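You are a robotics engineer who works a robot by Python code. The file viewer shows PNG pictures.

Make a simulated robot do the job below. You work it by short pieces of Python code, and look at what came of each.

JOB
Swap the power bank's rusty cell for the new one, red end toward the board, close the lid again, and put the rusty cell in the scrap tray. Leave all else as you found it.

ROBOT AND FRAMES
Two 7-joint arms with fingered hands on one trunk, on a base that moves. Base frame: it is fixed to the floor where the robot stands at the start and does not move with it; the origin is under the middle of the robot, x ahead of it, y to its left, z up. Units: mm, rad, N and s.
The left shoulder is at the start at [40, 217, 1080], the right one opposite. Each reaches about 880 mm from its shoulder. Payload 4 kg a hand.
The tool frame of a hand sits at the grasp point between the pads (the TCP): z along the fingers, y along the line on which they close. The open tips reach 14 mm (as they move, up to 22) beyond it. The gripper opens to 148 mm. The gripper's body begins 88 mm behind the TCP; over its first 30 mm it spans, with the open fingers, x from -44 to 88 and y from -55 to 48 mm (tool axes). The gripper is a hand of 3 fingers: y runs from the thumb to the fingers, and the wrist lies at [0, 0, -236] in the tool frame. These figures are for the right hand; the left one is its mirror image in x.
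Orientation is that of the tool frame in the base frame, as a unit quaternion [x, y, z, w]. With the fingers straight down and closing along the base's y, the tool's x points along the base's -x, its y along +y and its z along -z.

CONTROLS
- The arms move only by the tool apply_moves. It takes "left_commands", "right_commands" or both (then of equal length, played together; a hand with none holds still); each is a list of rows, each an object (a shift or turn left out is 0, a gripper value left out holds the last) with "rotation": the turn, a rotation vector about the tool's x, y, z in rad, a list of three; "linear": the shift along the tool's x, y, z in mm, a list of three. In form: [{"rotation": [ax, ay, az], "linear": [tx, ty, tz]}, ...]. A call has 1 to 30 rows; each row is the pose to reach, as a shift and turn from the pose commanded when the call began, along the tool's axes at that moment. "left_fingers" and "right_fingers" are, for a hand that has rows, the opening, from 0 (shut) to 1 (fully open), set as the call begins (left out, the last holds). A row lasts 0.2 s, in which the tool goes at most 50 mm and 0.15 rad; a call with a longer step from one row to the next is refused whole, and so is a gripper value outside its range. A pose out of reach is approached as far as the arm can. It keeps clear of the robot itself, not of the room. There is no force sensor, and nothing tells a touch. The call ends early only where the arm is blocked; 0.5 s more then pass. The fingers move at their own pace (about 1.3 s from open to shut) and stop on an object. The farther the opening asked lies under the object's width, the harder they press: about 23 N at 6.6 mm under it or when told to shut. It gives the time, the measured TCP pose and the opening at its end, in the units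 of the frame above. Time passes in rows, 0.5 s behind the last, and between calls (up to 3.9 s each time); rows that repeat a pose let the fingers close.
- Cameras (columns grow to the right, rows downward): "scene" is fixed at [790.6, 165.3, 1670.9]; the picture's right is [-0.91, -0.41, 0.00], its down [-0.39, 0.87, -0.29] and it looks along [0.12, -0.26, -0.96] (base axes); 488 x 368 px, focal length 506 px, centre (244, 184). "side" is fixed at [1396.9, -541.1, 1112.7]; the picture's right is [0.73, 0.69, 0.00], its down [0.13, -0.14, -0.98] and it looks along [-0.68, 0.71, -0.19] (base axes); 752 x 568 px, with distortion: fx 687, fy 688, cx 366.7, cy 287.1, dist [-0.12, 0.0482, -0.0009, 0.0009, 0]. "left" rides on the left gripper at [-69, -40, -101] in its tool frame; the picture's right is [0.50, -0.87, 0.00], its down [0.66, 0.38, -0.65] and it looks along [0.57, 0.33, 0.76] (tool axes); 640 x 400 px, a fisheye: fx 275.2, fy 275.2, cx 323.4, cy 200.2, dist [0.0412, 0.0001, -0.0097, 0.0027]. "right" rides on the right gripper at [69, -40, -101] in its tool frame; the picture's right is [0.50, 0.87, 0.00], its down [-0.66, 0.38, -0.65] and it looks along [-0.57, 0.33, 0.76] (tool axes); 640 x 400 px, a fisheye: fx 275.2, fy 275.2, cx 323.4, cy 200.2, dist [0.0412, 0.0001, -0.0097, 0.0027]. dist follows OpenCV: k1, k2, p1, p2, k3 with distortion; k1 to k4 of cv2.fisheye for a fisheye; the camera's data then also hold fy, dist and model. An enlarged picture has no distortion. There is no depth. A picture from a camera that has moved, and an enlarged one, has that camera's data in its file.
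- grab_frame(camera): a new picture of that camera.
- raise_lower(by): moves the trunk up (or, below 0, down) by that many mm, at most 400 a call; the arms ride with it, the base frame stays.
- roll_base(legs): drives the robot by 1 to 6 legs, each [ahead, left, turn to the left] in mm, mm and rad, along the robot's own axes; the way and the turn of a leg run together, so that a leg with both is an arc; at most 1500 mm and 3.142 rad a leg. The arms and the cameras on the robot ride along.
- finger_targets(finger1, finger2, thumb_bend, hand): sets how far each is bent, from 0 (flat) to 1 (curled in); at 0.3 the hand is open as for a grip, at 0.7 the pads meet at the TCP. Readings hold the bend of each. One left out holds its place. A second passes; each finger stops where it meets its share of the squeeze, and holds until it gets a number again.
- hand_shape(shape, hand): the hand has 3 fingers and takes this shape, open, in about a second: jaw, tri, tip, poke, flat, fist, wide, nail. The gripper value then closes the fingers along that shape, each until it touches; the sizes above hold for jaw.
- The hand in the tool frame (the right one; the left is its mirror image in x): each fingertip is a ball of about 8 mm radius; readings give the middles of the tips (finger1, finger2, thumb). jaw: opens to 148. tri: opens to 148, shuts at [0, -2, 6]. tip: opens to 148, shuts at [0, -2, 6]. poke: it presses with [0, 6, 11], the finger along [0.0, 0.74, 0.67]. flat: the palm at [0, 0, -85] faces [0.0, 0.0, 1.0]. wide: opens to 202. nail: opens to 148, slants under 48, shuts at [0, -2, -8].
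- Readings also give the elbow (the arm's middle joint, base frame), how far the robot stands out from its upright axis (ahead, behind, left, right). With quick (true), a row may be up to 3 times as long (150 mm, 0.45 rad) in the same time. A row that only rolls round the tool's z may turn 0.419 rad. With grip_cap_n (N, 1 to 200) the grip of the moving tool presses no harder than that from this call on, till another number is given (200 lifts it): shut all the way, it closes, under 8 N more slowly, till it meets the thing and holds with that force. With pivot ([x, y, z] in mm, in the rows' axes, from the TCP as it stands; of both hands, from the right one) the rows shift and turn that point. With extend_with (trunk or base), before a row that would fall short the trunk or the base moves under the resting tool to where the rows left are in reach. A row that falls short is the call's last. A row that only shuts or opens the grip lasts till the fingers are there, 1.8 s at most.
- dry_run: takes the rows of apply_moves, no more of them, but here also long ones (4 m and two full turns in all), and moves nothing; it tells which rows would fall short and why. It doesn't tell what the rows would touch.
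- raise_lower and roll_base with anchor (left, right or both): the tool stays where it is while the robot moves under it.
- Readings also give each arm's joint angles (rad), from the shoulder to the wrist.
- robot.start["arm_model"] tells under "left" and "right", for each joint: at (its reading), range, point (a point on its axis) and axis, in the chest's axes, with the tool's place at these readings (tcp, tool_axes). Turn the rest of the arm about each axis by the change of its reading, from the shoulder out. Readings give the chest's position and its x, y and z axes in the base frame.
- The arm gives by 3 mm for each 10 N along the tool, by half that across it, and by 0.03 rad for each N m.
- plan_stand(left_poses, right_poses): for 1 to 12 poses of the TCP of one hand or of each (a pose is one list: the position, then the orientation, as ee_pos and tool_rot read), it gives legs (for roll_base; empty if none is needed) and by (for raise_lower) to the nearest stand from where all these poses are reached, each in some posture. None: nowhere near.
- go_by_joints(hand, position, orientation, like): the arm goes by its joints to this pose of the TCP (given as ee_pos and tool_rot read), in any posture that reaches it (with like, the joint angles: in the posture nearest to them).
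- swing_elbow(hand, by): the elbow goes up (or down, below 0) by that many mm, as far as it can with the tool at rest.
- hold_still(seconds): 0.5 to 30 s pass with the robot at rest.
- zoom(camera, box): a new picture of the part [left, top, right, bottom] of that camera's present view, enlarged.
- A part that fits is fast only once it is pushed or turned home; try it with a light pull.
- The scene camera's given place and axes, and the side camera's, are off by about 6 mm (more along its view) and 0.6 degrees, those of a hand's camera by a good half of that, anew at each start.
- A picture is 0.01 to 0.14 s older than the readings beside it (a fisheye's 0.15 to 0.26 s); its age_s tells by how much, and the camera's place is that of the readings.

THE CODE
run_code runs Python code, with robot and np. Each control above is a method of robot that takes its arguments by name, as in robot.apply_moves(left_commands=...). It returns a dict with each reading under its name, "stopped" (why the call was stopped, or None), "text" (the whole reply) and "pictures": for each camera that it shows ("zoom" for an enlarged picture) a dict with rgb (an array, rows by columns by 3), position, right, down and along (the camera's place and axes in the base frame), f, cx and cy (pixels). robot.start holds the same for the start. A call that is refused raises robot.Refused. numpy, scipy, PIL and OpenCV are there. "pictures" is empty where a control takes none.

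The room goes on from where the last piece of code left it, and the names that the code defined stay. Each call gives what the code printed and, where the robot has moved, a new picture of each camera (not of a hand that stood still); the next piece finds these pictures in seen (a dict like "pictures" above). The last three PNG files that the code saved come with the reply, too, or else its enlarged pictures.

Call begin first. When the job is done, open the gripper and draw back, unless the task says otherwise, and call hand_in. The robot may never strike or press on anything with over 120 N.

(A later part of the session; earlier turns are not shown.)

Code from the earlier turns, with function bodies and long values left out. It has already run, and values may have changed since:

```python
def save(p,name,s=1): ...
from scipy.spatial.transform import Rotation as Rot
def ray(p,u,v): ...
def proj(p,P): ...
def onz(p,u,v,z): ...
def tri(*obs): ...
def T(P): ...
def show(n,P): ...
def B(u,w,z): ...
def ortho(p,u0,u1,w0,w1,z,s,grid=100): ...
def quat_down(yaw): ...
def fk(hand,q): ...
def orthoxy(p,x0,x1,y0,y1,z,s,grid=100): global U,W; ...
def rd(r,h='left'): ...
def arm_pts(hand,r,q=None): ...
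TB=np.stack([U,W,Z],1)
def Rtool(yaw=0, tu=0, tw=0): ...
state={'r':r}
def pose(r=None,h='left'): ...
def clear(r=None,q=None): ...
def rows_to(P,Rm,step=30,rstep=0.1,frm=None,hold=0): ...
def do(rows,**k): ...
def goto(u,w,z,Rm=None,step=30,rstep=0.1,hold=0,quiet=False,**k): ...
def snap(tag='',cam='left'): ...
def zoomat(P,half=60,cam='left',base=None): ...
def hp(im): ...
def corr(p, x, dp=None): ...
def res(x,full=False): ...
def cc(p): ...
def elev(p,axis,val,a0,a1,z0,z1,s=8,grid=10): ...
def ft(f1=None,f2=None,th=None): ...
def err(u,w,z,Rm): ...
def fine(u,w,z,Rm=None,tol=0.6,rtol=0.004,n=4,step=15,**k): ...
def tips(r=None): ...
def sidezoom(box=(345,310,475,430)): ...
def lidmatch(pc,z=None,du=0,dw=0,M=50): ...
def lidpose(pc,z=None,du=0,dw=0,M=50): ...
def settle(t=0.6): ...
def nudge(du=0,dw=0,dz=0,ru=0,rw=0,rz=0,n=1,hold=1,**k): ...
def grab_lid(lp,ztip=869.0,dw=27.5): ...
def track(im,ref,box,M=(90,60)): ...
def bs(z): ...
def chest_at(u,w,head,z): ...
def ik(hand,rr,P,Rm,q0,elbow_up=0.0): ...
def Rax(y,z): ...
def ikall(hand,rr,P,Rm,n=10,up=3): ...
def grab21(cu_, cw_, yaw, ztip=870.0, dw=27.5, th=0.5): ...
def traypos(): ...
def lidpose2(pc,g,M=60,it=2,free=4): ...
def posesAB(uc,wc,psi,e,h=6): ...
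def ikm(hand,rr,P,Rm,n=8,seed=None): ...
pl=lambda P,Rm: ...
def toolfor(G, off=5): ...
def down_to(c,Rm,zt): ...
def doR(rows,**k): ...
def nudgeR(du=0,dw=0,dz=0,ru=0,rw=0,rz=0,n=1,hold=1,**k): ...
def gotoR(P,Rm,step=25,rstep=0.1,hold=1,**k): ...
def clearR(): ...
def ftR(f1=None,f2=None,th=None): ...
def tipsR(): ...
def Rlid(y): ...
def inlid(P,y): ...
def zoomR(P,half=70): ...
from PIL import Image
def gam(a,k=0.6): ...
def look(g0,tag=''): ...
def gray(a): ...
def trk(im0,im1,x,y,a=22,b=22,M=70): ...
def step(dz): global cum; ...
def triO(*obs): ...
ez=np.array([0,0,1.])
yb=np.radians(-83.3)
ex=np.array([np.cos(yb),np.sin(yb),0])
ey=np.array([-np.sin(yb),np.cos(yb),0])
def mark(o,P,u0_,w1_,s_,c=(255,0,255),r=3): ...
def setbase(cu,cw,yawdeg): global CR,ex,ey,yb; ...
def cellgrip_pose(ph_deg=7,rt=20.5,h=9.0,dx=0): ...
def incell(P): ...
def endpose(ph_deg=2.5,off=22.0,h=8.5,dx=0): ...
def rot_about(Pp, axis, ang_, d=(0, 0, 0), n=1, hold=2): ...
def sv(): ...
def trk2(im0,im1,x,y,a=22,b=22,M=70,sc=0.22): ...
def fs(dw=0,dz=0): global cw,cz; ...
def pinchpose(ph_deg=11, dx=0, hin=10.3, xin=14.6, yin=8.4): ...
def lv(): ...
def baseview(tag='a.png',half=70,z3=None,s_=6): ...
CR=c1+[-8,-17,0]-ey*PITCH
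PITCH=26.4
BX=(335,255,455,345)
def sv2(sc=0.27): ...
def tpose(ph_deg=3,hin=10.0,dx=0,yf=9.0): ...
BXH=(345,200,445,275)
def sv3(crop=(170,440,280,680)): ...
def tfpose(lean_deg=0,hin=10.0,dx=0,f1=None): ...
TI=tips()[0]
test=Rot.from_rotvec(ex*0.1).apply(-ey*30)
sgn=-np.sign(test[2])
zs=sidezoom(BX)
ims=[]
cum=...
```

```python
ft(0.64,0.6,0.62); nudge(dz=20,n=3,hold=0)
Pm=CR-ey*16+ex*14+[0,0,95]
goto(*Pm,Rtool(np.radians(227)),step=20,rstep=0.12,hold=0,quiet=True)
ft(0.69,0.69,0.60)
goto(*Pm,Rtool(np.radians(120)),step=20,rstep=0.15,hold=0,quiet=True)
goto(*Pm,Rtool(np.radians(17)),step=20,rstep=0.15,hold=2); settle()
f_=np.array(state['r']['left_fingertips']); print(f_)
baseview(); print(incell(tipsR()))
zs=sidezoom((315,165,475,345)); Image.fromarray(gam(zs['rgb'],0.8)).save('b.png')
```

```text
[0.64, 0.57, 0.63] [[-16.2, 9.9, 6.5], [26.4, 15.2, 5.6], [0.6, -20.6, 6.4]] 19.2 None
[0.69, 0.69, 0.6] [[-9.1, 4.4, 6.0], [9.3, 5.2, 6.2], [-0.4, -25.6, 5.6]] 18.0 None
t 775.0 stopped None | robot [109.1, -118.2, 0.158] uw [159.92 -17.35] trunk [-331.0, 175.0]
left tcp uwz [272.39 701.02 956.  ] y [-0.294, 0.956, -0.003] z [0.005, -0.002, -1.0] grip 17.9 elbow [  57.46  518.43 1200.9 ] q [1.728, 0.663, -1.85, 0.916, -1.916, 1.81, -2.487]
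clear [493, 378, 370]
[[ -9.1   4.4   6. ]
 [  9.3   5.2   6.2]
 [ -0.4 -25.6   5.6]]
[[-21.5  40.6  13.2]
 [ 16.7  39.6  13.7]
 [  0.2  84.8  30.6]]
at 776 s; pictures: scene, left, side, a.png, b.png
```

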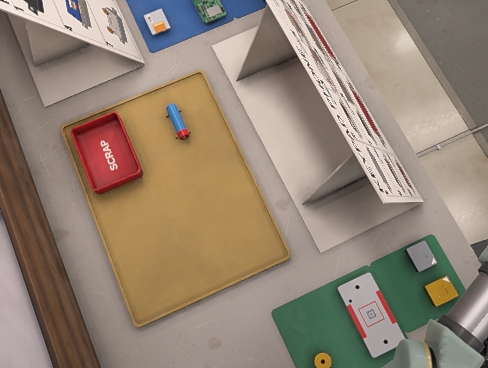

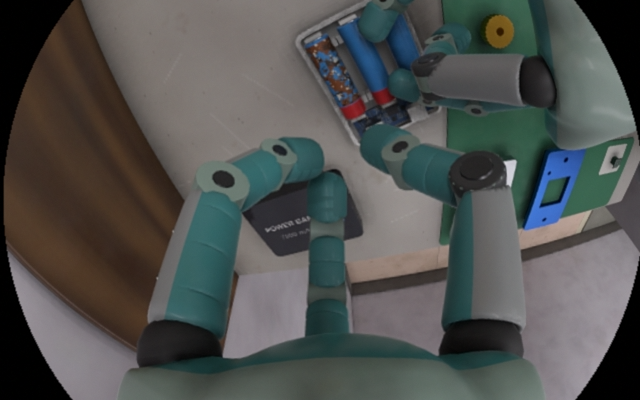

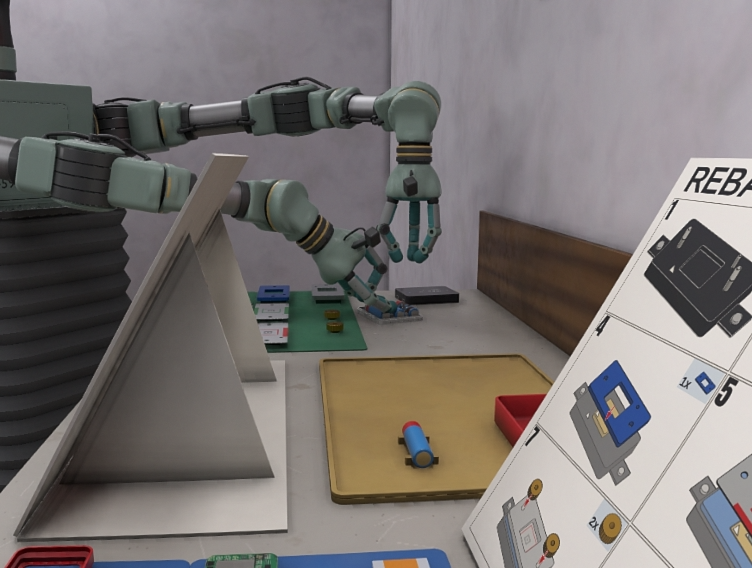

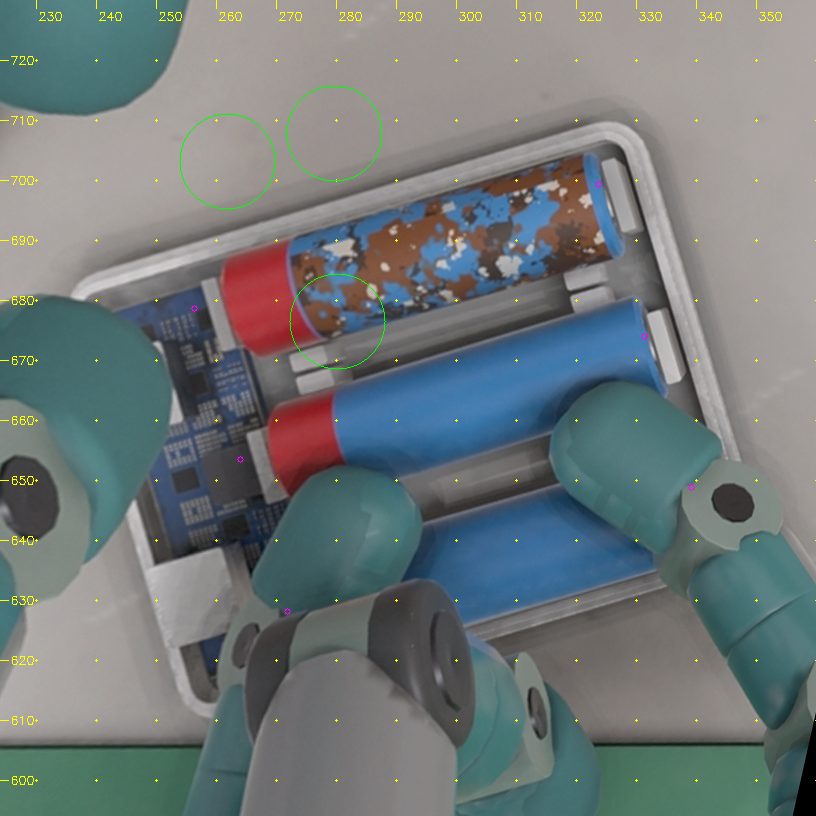

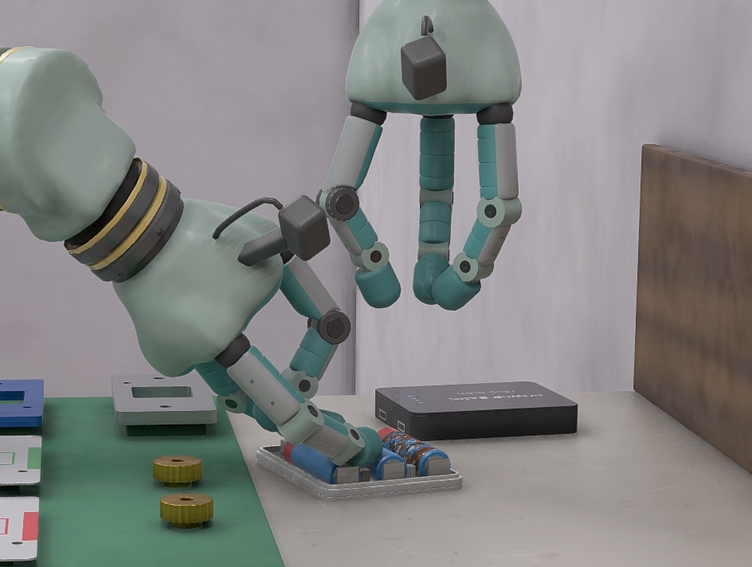

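```python
setbase(293.6,687.8,-163.5)
nudgeR(dz=7,n=2,hold=1); d=-6*ex-0.5*ey; nudgeR(d[0],d[1],0,n=1,hold=1); nudgeR(dz=-6.5,n=3,hold=2); settle(); print(incell(tipsR()))
def gpose(lean=8,hin=10.0,dx=19,rt=25.6):
    ph=np.radians(lean); yL=-ey*np.cos(ph)-ez*np.sin(ph); zL=ey*np.sin(ph)-ez*np.cos(ph)
    return CR+ey*PITCH/2+ez*hin+ex*dx+rt*yL-6*zL, TB@np.stack([np.cross(yL,zL),yL,zL],1)
PL,RC=gpose()
print(robot.dry_run(left_commands=rows_to(B(*PL),RC))['text'][:200])
goto(*(PL-ey*6+ex*5+[0,0,45]),RC,step=15,hold=1,quiet=True)
goto(*(PL+[0,0,18]),RC,step=10,hold=2); settle()
print(incell(tips())); baseview()
zs=sidezoom(BX); Image.fromarray(gam(zs['rgb'],0.8)).save('b.png')
```

```text
[[-28.6  37.   15.1]
 [ 16.7  39.2  14.9]
 [ -4.   85.   30.1]]
every row is in reach
left fingertips at the last pose, as now bent (base frame): [[671.0, 346.0, 866.0], [654.0, 354.0, 866.0], [650.0, 322.0, 870.0]]
t 782.7 stopped None | robot [109.1, -118.2, 0.158] uw [159.92 -17.35] trunk [-331.0, 175.0]
left tcp uwz [274.5 694.5 892.3] y [-0.284, 0.948, -0.142] z [0.037, -0.137, -0.99] grip 18.0 elbow [  88.38  513.56 1156.9 ] q [1.581, 0.592, -1.822, 0.679, -1.81, 1.808, -2.662]
clear [461, 393, 391]
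[[  7.1 -15.5  24.4]
 [ 25.5 -16.2  24.2]
 [ 15.7  14.2  29.1]]
at 783 s; pictures: scene, right, left, side, a.png, b.png
```

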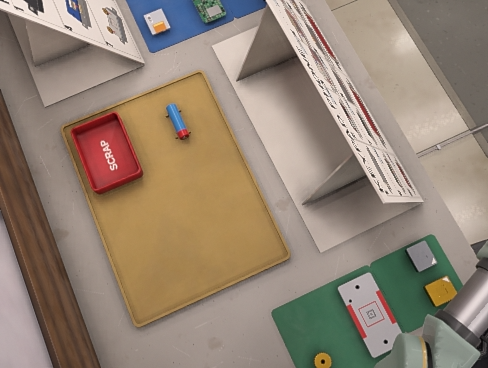

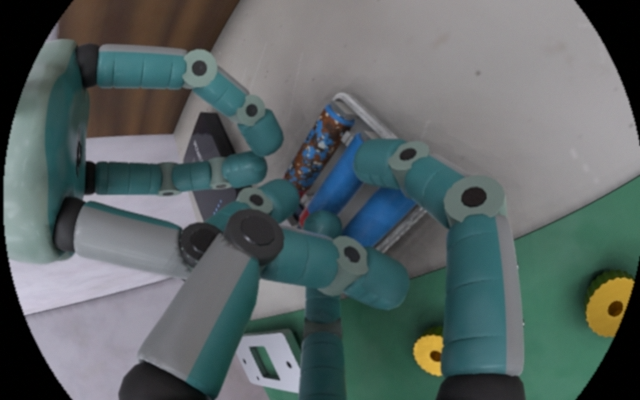

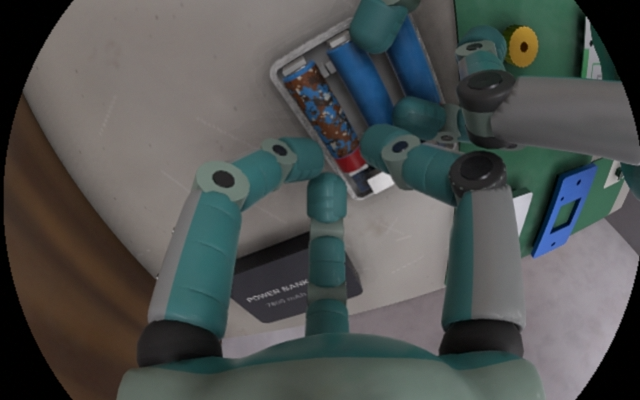

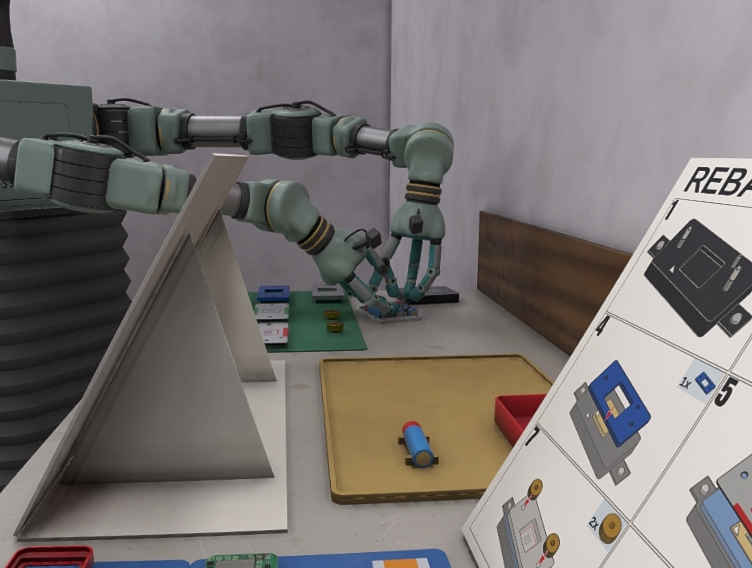

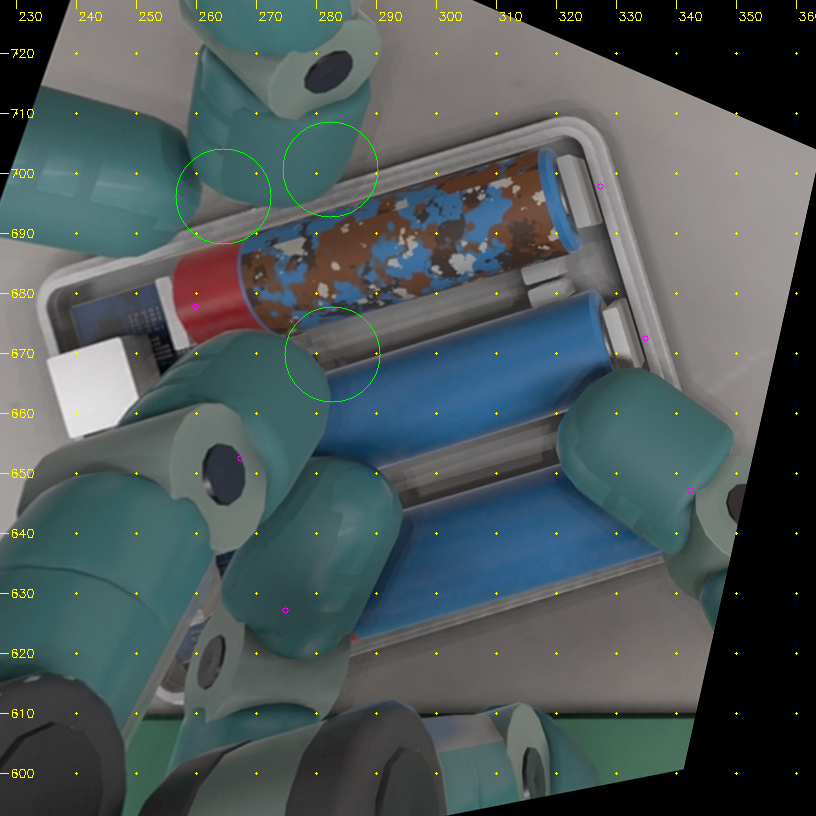

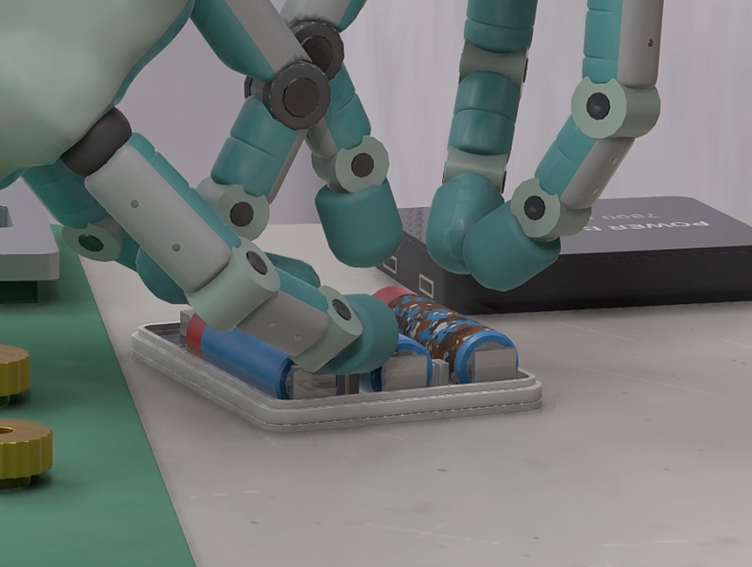

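```python
setbase(289.9,686.8,-163.4)
d=5*ex-1.0*ey
nudge(d[0],d[1],-12,n=3,hold=2); settle(); print(incell(tips()))
zs=sidezoom(BX); z0=zs['rgb']; h0=sidezoom(BXH)['rgb']; Image.fromarray(gam(h0,0.8)).save('a.png')
PT=dict(thj=(362,205,16,16),fj=(533,250,16,16),cell=(487,347,26,14),base=(522,396,20,18),Rj=(341,308,16,16))
ims=[]; cum=0
def sv3(crop=(170,440,280,680)):
    zs=sidezoom(BX); h=sidezoom(BXH)['rgb']
    print('  hand',trk2(h0,h,560,200,70,70,sc=0.22,M=70),{k:trk2(z0,zs['rgb'],*v,sc=0.27,M=50)[:2] for k,v in PT.items()}); print('  ',state['r']['left_bend'],state['r']['left_fingertips'],incell(tips()).tolist())
    ims.append(gam(zs['rgb'],0.8)[crop[0]:crop[1],crop[2]:crop[3]])
for dz in (-4,-2.5,-2.5):
    nudge(dz=dz,n=1,hold=2); cum+=dz; print(cum); sv3()
Image.fromarray(np.hstack(ims[:3])).save('b.png'); Image.fromarray(lv()).save('c.png')
```

```text
[[  9.3 -18.5  13.2]
 [ 27.7 -19.2  13. ]
 [ 18.   11.2  17.8]]
-4
  hand (-0.3, -4.43, 1.0) {'thj': (-0.23, -4.12), 'fj': (-0.28, -4.09), 'cell': (-0.0, -0.02), 'base': (-0.04, 0.0), 'Rj': (0.02, -0.05)}
   [0.69, 0.69, 0.6] [[-9.1, 4.4, 6.0], [9.3, 5.2, 6.2], [-0.4, -25.6, 5.6]] [[8.8, -17.1, 7.4], [27.2, -17.8, 7.2], [17.4, 12.6, 12.0]]
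-6.5
  hand (0.05, -6.89, 1.0) {'thj': (0.22, -5.62), 'fj': (0.07, -6.42), 'cell': (-0.04, 0.06), 'base': (-0.01, -0.0), 'Rj': (-0.08, -0.06)}
   [0.69, 0.69, 0.59] [[-9.1, 4.4, 6.0], [9.3, 5.2, 6.2], [-0.2, -26.5, 5.0]] [[9.3, -18.0, 6.1], [27.7, -18.8, 5.9], [18.2, 12.4, 11.5]]
-9.0
  hand (0.06, -7.44, 1.0) {'thj': (0.98, -7.44), 'fj': (-0.04, -7.18), 'cell': (-0.29, -0.26), 'base': (0.03, -0.01), 'Rj': (-0.35, -0.05)}
   [0.69, 0.69, 0.62] [[-9.1, 4.4, 6.0], [9.3, 5.2, 6.2], [-0.1, -25.5, 6.3]] [[8.2, -15.9, 6.3], [26.6, -16.6, 6.0], [17.1, 13.7, 10.3]]
at 790 s; pictures: scene, left, side, a.png, b.png, c.png
```

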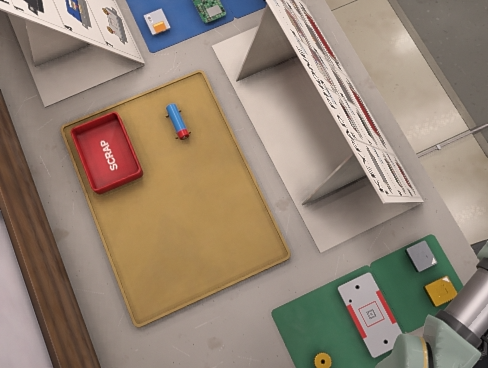

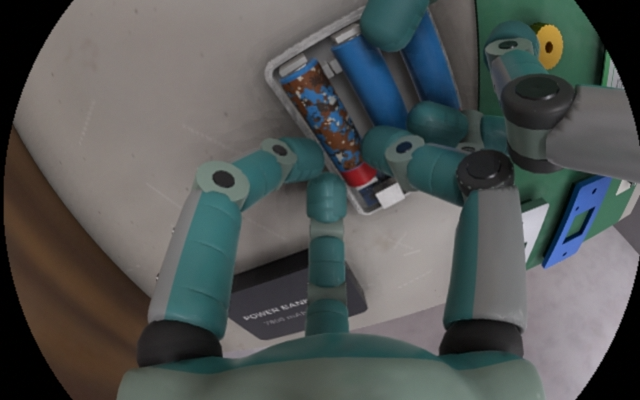

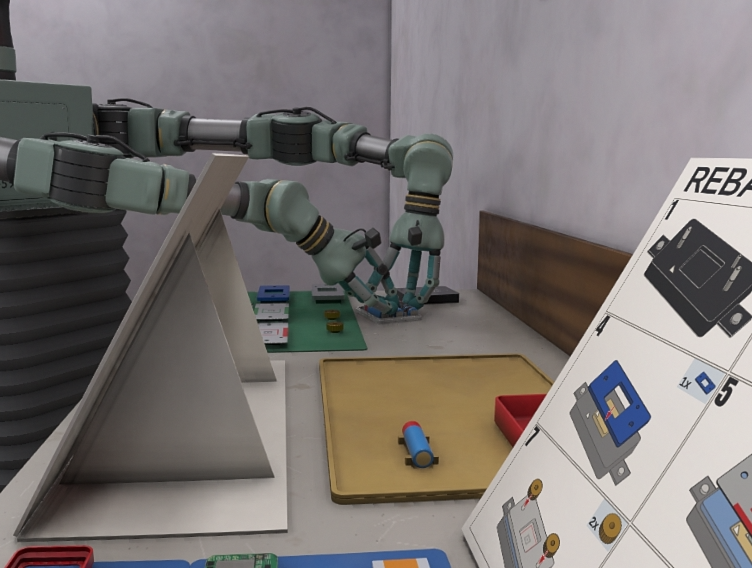

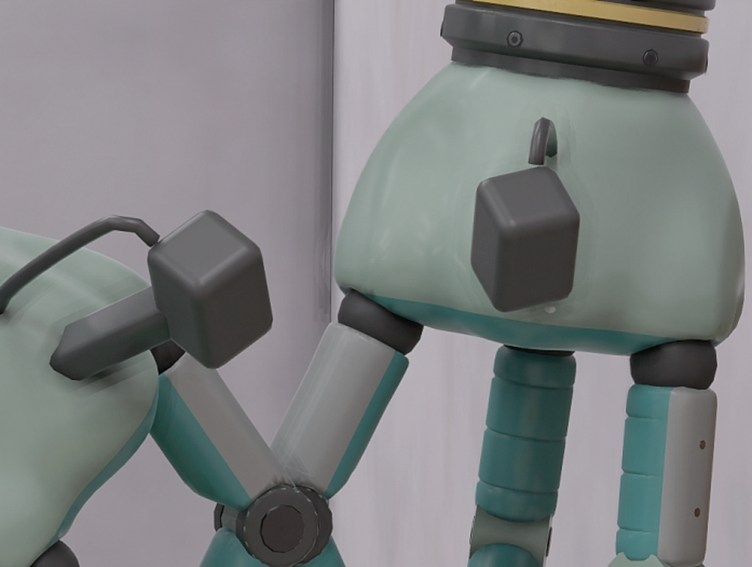

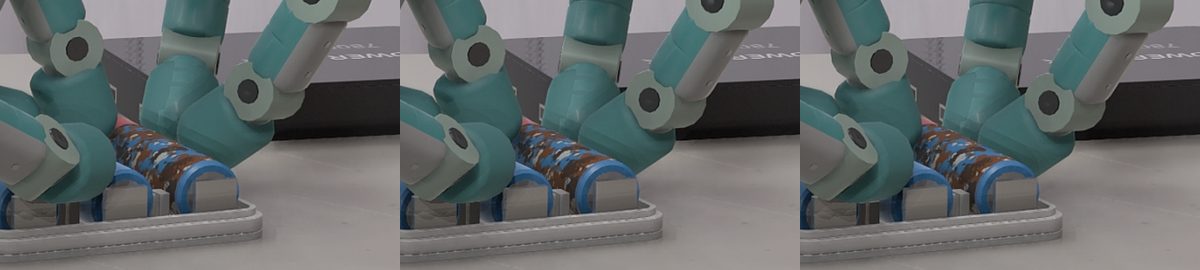

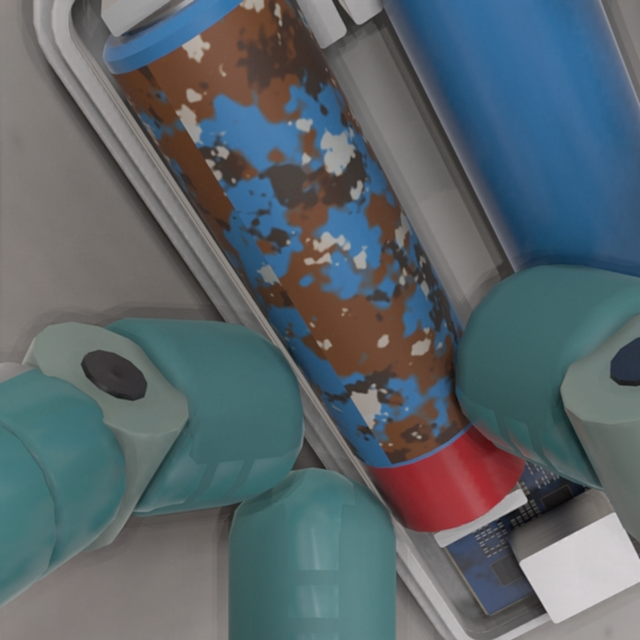

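```python
ims=[]; tb=0.60; lvs=[]
nudge(dz=-1,n=1,hold=0); cum-=1
for i in range(3):
    d=2*ey; nudge(d[0],d[1],0,n=1,hold=0); tb+=0.014
    r=robot.finger_targets(hand='left',thumb_bend=tb); state['r']=r; print(i,round(tb,3)); sv3(); lvs.append(lv())
Image.fromarray(np.hstack(ims[:3])).save('b.png'); Image.fromarray(np.hstack([lvs[0],lvs[2]])).save('c.png')
```

```text
0 0.614
  hand (-2.26, -8.25, 0.99) {'thj': (-0.27, -8.0), 'fj': (-3.29, -7.62), 'cell': (-1.36, -0.29), 'base': (-1.27, -0.01), 'Rj': (0.31, -0.53)}
   [0.7, 0.67, 0.61] [[-7.9, 3.2, 5.4], [9.4, 9.6, 7.2], [0.1, -24.2, 4.6]] [[7.9, -14.1, 5.5], [25.2, -20.3, 2.8], [16.2, 12.9, 10.1]]
1 0.628
  hand (-2.93, -7.19, 0.99) {'thj': (-2.17, -6.69), 'fj': (-4.48, -6.43), 'cell': (-1.09, -0.23), 'base': (-1.1, -0.0), 'Rj': (-1.37, 0.23)}
   [0.69, 0.71, 0.6] [[-9.0, 2.0, 6.2], [4.7, 1.7, 5.4], [-0.3, -25.2, 6.1]] [[10.0, -13.5, 5.7], [23.7, -13.3, 6.5], [18.8, 13.4, 9.5]]
2 0.642
  hand (-6.32, -6.36, 0.99) {'thj': (0.3, -7.89), 'fj': (-5.26, -6.79), 'cell': (-1.83, -0.28), 'base': (-1.71, 0.01), 'Rj': (-1.92, 0.43)}
   [0.68, 0.69, 0.65] [[-8.5, 6.0, 7.0], [5.7, 6.0, 7.0], [0.6, -18.4, 6.8]] [[8.7, -11.3, 5.0], [22.9, -11.3, 5.0], [17.9, 12.8, 8.7]]
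at 797 s; pictures: scene, right, left, side, b.png, c.png
```

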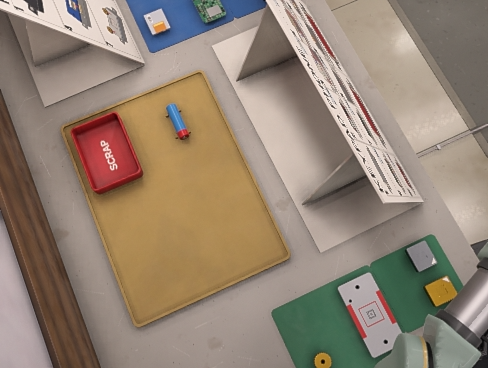

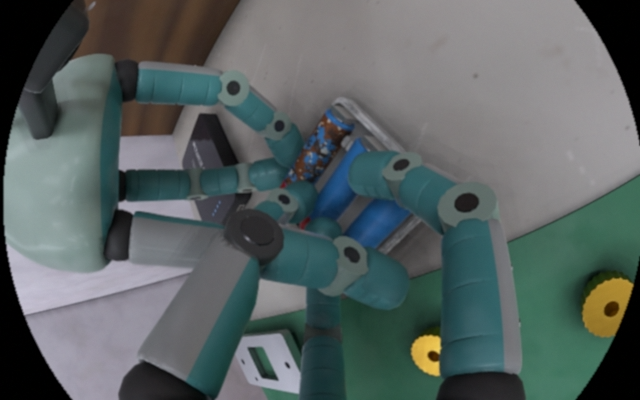

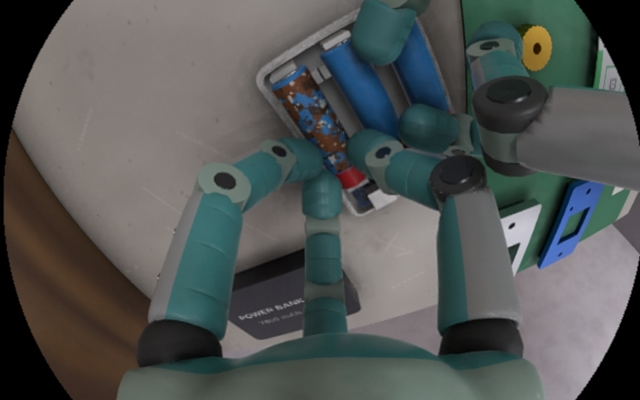

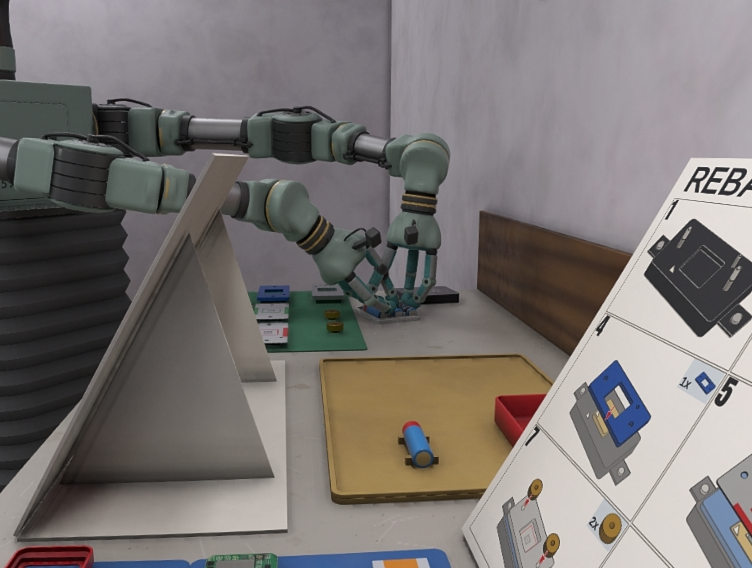

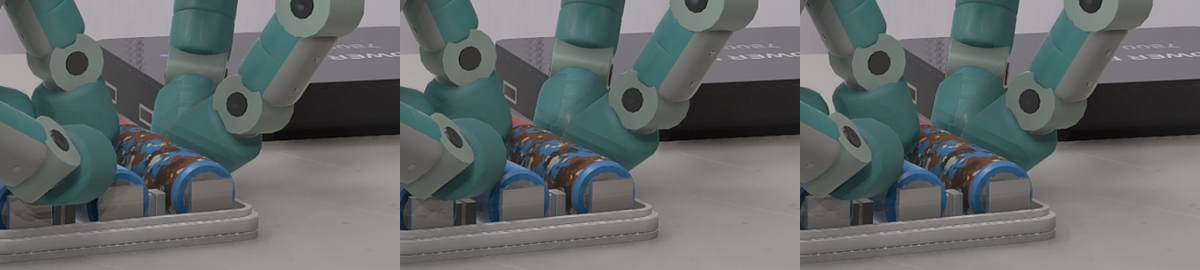

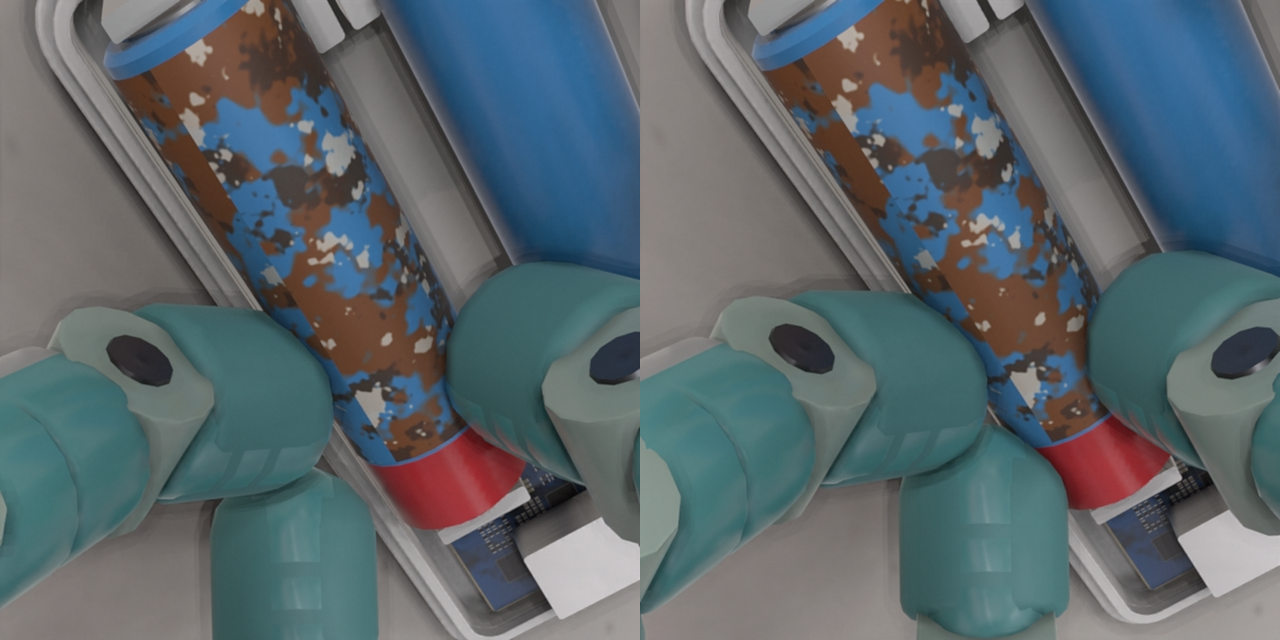

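```python
ims=[]
d=1.5*ey; nudge(d[0],d[1],0,n=1,hold=0)
r=robot.finger_targets(hand='left',thumb_bend=0.69); state['r']=r; settle(0.5); sv3()
for dz in (3,2,1.5):
    nudge(dz=dz,n=1,hold=1); cum+=dz; print(cum); sv3()
Image.fromarray(np.vstack([np.hstack(ims[:2]),np.hstack(ims[2:4])])).save('b.png'); Image.fromarray(lv()).save('a.png')
```

```text
hand (-8.12, -4.63, 0.99) {'thj': (0.01, -8.21), 'fj': (-6.16, -5.63), 'cell': (-2.62, -0.07), 'base': (-3.56, 0.0), 'Rj': (-2.6, 0.54)}
   [0.68, 0.67, 0.67] [[-8.7, 7.0, 7.1], [9.7, 7.2, 8.1], [0.0, -18.8, 8.7]] [[7.8, -11.7, 6.3], [26.2, -12.0, 5.3], [16.7, 14.0, 8.3]]
-7.0
  hand (-8.2, -4.73, 0.98) {'thj': (-0.2, -8.18), 'fj': (-5.84, -5.56), 'cell': (-2.73, 0.03), 'base': (-3.92, -0.03), 'Rj': (-2.37, 0.39)}
   [0.68, 0.68, 0.67] [[-8.7, 8.2, 6.4], [10.3, 7.3, 6.6], [0.0, -18.8, 8.7]] [[8.1, -12.9, 6.8], [27.1, -12.1, 6.8], [17.0, 14.1, 8.3]]
-5.0
  hand (-7.49, -4.21, 0.98) {'thj': (0.06, -7.74), 'fj': (-5.74, -4.62), 'cell': (-2.74, 0.02), 'base': (-2.52, 0.21), 'Rj': (-2.37, 0.39)}
   [0.68, 0.68, 0.67] [[-9.4, 5.7, 7.0], [8.5, 6.5, 6.8], [0.1, -19.8, 9.6]] [[7.7, -10.8, 7.9], [25.6, -11.7, 8.1], [17.3, 14.7, 9.0]]
-3.5
  hand (-7.65, -3.93, 0.99) {'thj': (-0.04, -7.47), 'fj': (-6.12, -4.2), 'cell': (-2.9, 0.06), 'base': (-2.92, 0.22), 'Rj': (-2.34, 0.4)}
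   [0.68, 0.69, 0.67] [[-9.4, 5.7, 7.0], [9.6, 5.6, 6.1], [0.1, -19.8, 9.6]] [[8.0, -10.9, 8.2], [27.0, -11.0, 9.2], [17.7, 14.7, 9.2]]
at 803 s; pictures: scene, side, b.png, a.png
```

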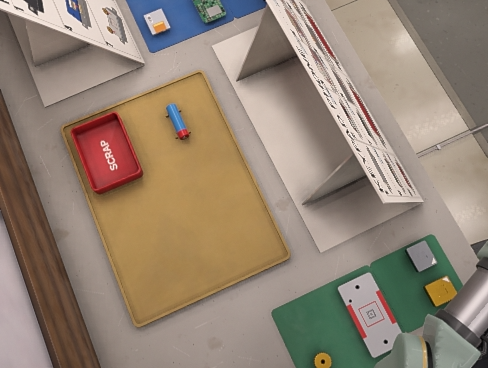

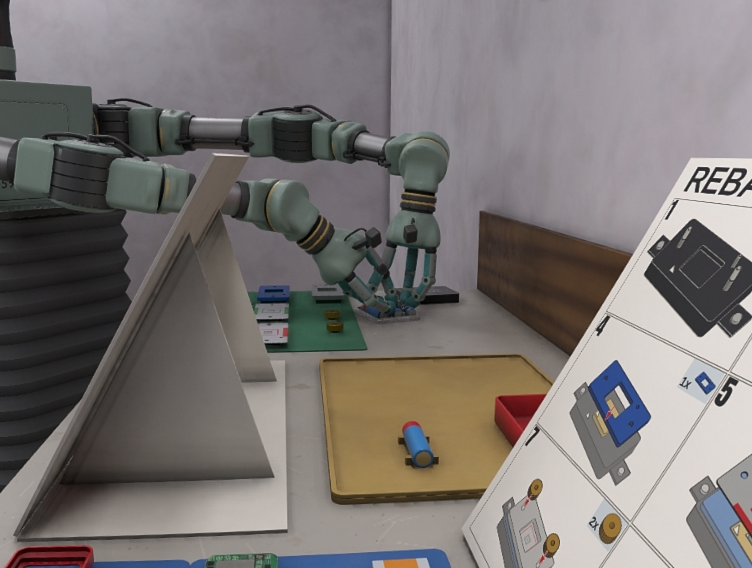

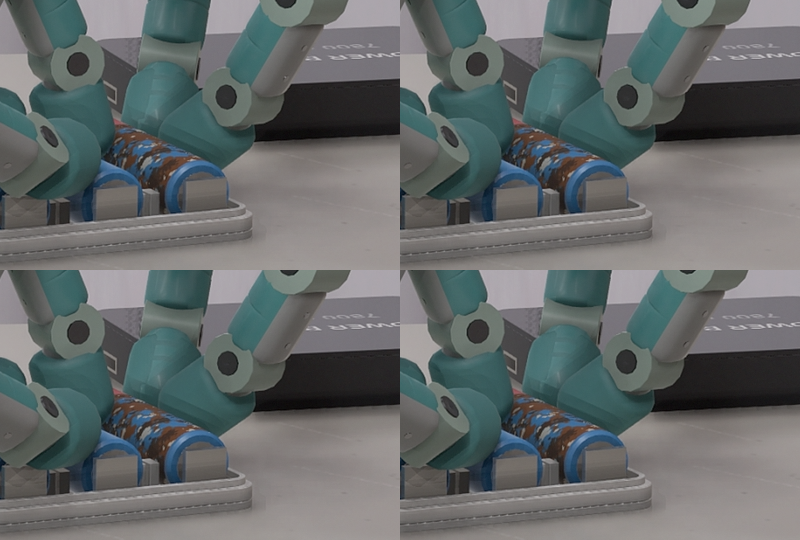

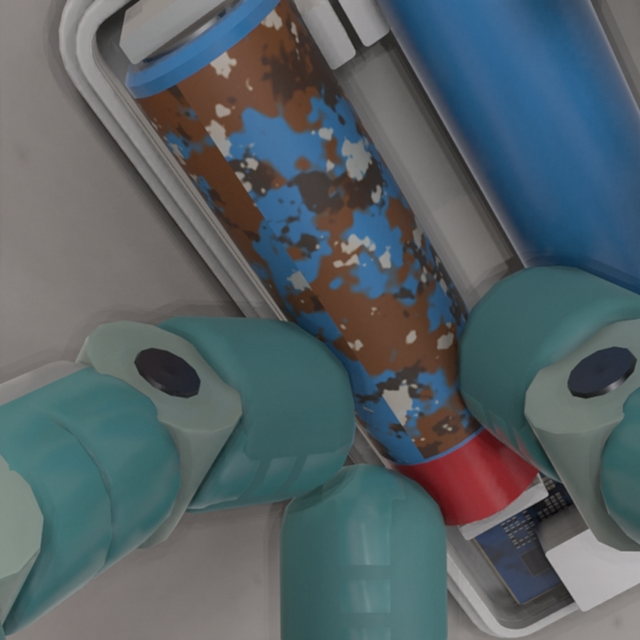

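```python
ims=[]
for i in range(4):
    nudge(dz=1.25,n=1,hold=1); cum+=1.25; print(cum); sv3()
    c_=trk2(z0,sidezoom(BX)['rgb'],*PT['cell'],sc=0.27,M=50)
    if abs(c_[1])>1.5: break
while len(ims)<4: ims.append(ims[-1])
Image.fromarray(np.vstack([np.hstack(ims[:2]),np.hstack(ims[2:4])])).save('b.png'); Image.fromarray(lv()).save('a.png')
```

```text
-2.25
  hand (-7.39, -3.27, 0.99) {'thj': (-0.16, -6.79), 'fj': (-5.89, -3.06), 'cell': (-3.18, 0.31), 'base': (-3.14, 0.44), 'Rj': (-2.54, 0.46)}
   [0.69, 0.69, 0.67] [[-9.2, 4.4, 4.8], [8.8, 4.8, 6.1], [0.1, -19.8, 9.6]] [[10.0, -11.8, 11.2], [28.0, -12.2, 9.9], [19.4, 12.7, 9.8]]
-1.0
  hand (-7.06, -0.26, 0.99) {'thj': (1.64, -3.79), 'fj': (-8.99, 1.25), 'cell': (-3.24, 0.3), 'base': (-3.13, 0.44), 'Rj': (-2.62, 0.57)}
   [0.71, 0.69, 0.68] [[-7.5, 0.7, 2.4], [8.6, 4.3, 6.3], [0.2, -18.0, 8.9]] [[11.6, -9.0, 15.7], [27.7, -12.2, 11.4], [19.4, 10.3, 11.9]]
0.25
  hand (-8.96, 1.45, 0.98) {'thj': (3.29, -2.05), 'fj': (-6.72, 0.5), 'cell': (-3.18, 0.29), 'base': (-3.09, 0.47), 'Rj': (-2.65, 0.57)}
   [0.66, 0.69, 0.7] [[-9.2, 10.8, 8.7], [8.2, 4.4, 5.0], [-0.9, -13.0, 8.6]] [[9.0, -14.1, 10.4], [26.4, -8.4, 15.1], [17.4, 9.4, 13.9]]
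1.5
  hand (-8.11, 1.91, 0.99) {'thj': (4.04, -1.86), 'fj': (-7.53, 1.32), 'cell': (-3.18, 0.29), 'base': (-3.1, 0.48), 'Rj': (-2.62, 0.59)}
   [0.68, 0.66, 0.7] [[-8.4, 4.4, 5.8], [12.2, 6.3, 7.8], [-0.1, -12.9, 9.2]] [[10.0, -9.0, 14.7], [30.6, -10.7, 12.5], [18.4, 8.6, 13.8]]
at 807 s; pictures: scene, left, side, b.png, a.png
```

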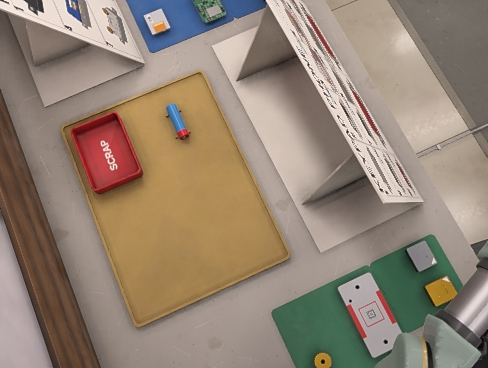

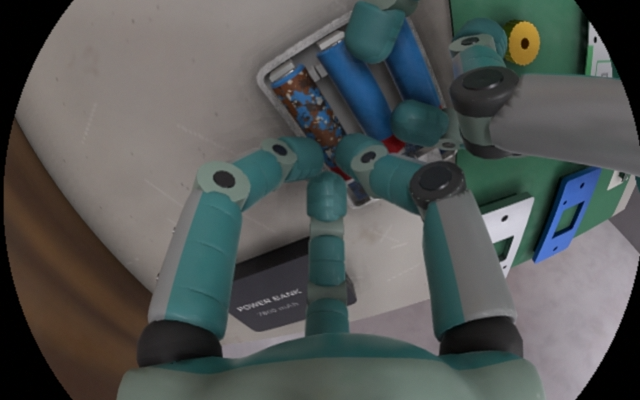

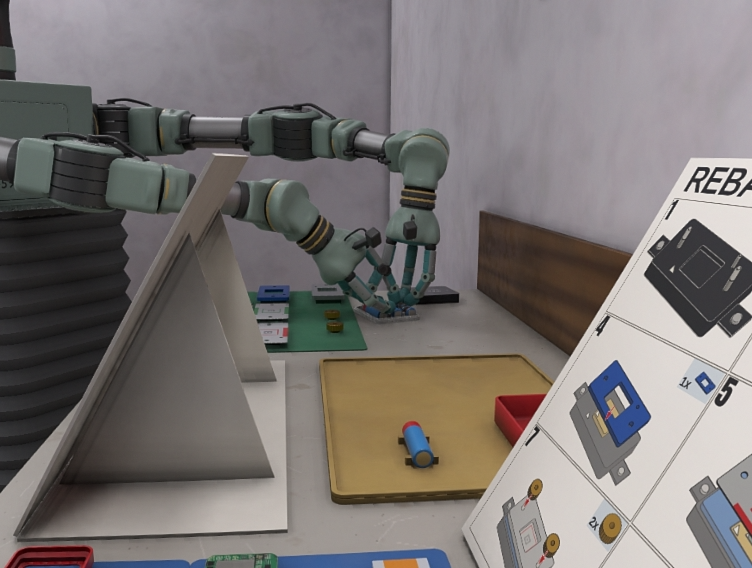

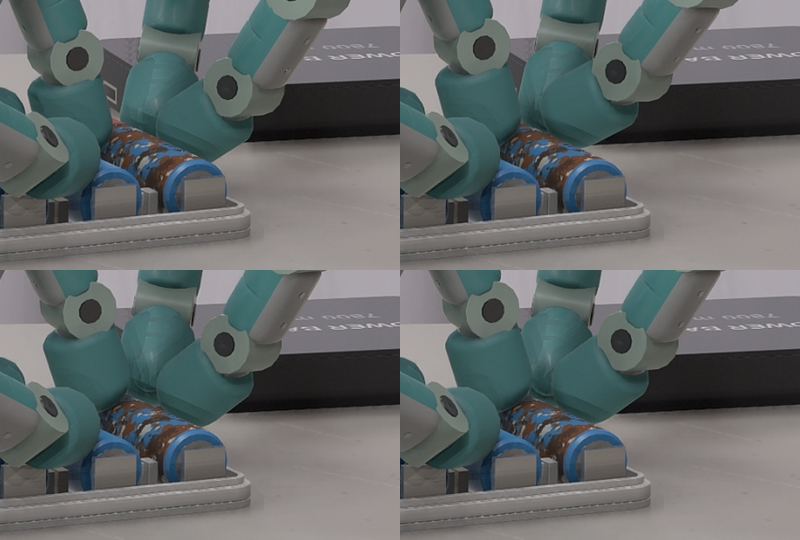

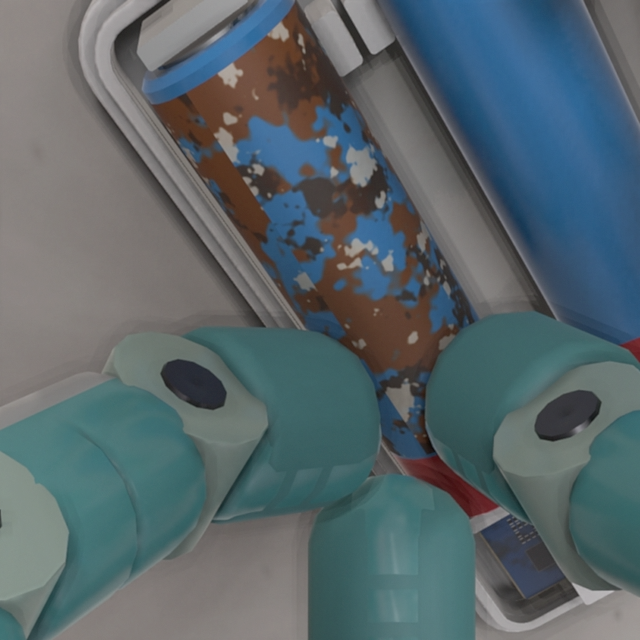

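```python
ft(0.68,0.62,0.63); nudge(dz=22,n=3,hold=0)
d=-18*ey; nudge(d[0],d[1],25,n=3,hold=0)
setbase(290.8,683.8,-163.4)
print(incell(tipsR()))
nudgeR(dz=8,n=2,hold=1); d=9*ex+1.0*ey; nudgeR(d[0],d[1],0,n=1,hold=1); nudgeR(dz=-7.5,n=3,hold=2); settle(); print(incell(tipsR()))
ft(0.652,0.40,0.636); settle(0.5); f_=np.array(state['r']['left_fingertips']); print(f_)
def tipose(lean_deg=10,hin=10.0,dx=-4,rt=19.8):
    Rr=Rot.from_rotvec(ex*np.radians(lean_deg)).as_matrix()@TB.T@Rtool(yb+np.radians(210))
    return CR+ey*PITCH/2+ez*hin+ex*dx-Rr@np.array([0,-rt,6]), TB@Rr
PL,RC=tipose(); print(incell(f_@(TB.T@RC).T+PL))
print(robot.dry_run(left_commands=rows_to(B(*PL),RC))['text'][:200])
goto(*(PL-ey*18-ex*6+[0,0,48]),RC,step=15,hold=1); settle()
baseview(); print(incell(tips()))
zs=sidezoom((315,185,475,345)); Image.fromarray(gam(zs['rgb'],0.8)).save('b.png')
```

```text
[0.68, 0.62, 0.63] [[-10.8, 5.7, 5.9], [19.3, 12.4, 5.9], [-0.6, -21.9, 5.9]] 14.8 None
[[-23.6  37.3  14.2]
 [ 14.5  38.3  15.2]
 [ -7.9  79.9  30.7]]
[[-17.7  35.1  14.6]
 [ 23.9  34.8  14.5]
 [  2.2  79.5  27.8]]
[0.65, 0.4, 0.63] [[-15.3, 8.5, 6.0], [54.9, 31.1, 6.3], [0.1, -21.1, 6.4]] 18.2 None
[[-15.3   8.5   6. ]
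 [ 54.9  31.1   6.3]
 [  0.1 -21.1   6.4]]
[[ -3.1 -18.5   4.4]
 [ 69.   -3.1   6.8]
 [ -4.6  14.4   9.8]]
every row is in reach
left fingertips at the last pose, as now bent (base frame): [[679.0, 338.0, 866.0], [607.0, 354.0, 868.0], [667.0, 308.0, 871.0]]
t 819.8 stopped None | robot [109.1, -118.3, 0.158] uw [159.98 -17.43] trunk [-331.0, 175.0]
left tcp uwz [286.26 705.82 921.8 ] y [-0.721, 0.675, -0.156] z [0.056, -0.167, -0.984] grip 18.2 elbow [ 138.15  499.25 1160.1 ] q [1.599, 0.449, -1.861, 0.344, -1.805, 1.974, -2.4]
clear [409, 380, 389]
[[ -8.9 -35.1  52.4]
 [ 63.2 -19.8  54.6]
 [-10.3  -2.2  57.8]]
at 820 s; pictures: scene, right, left, side, a.png, b.png
```

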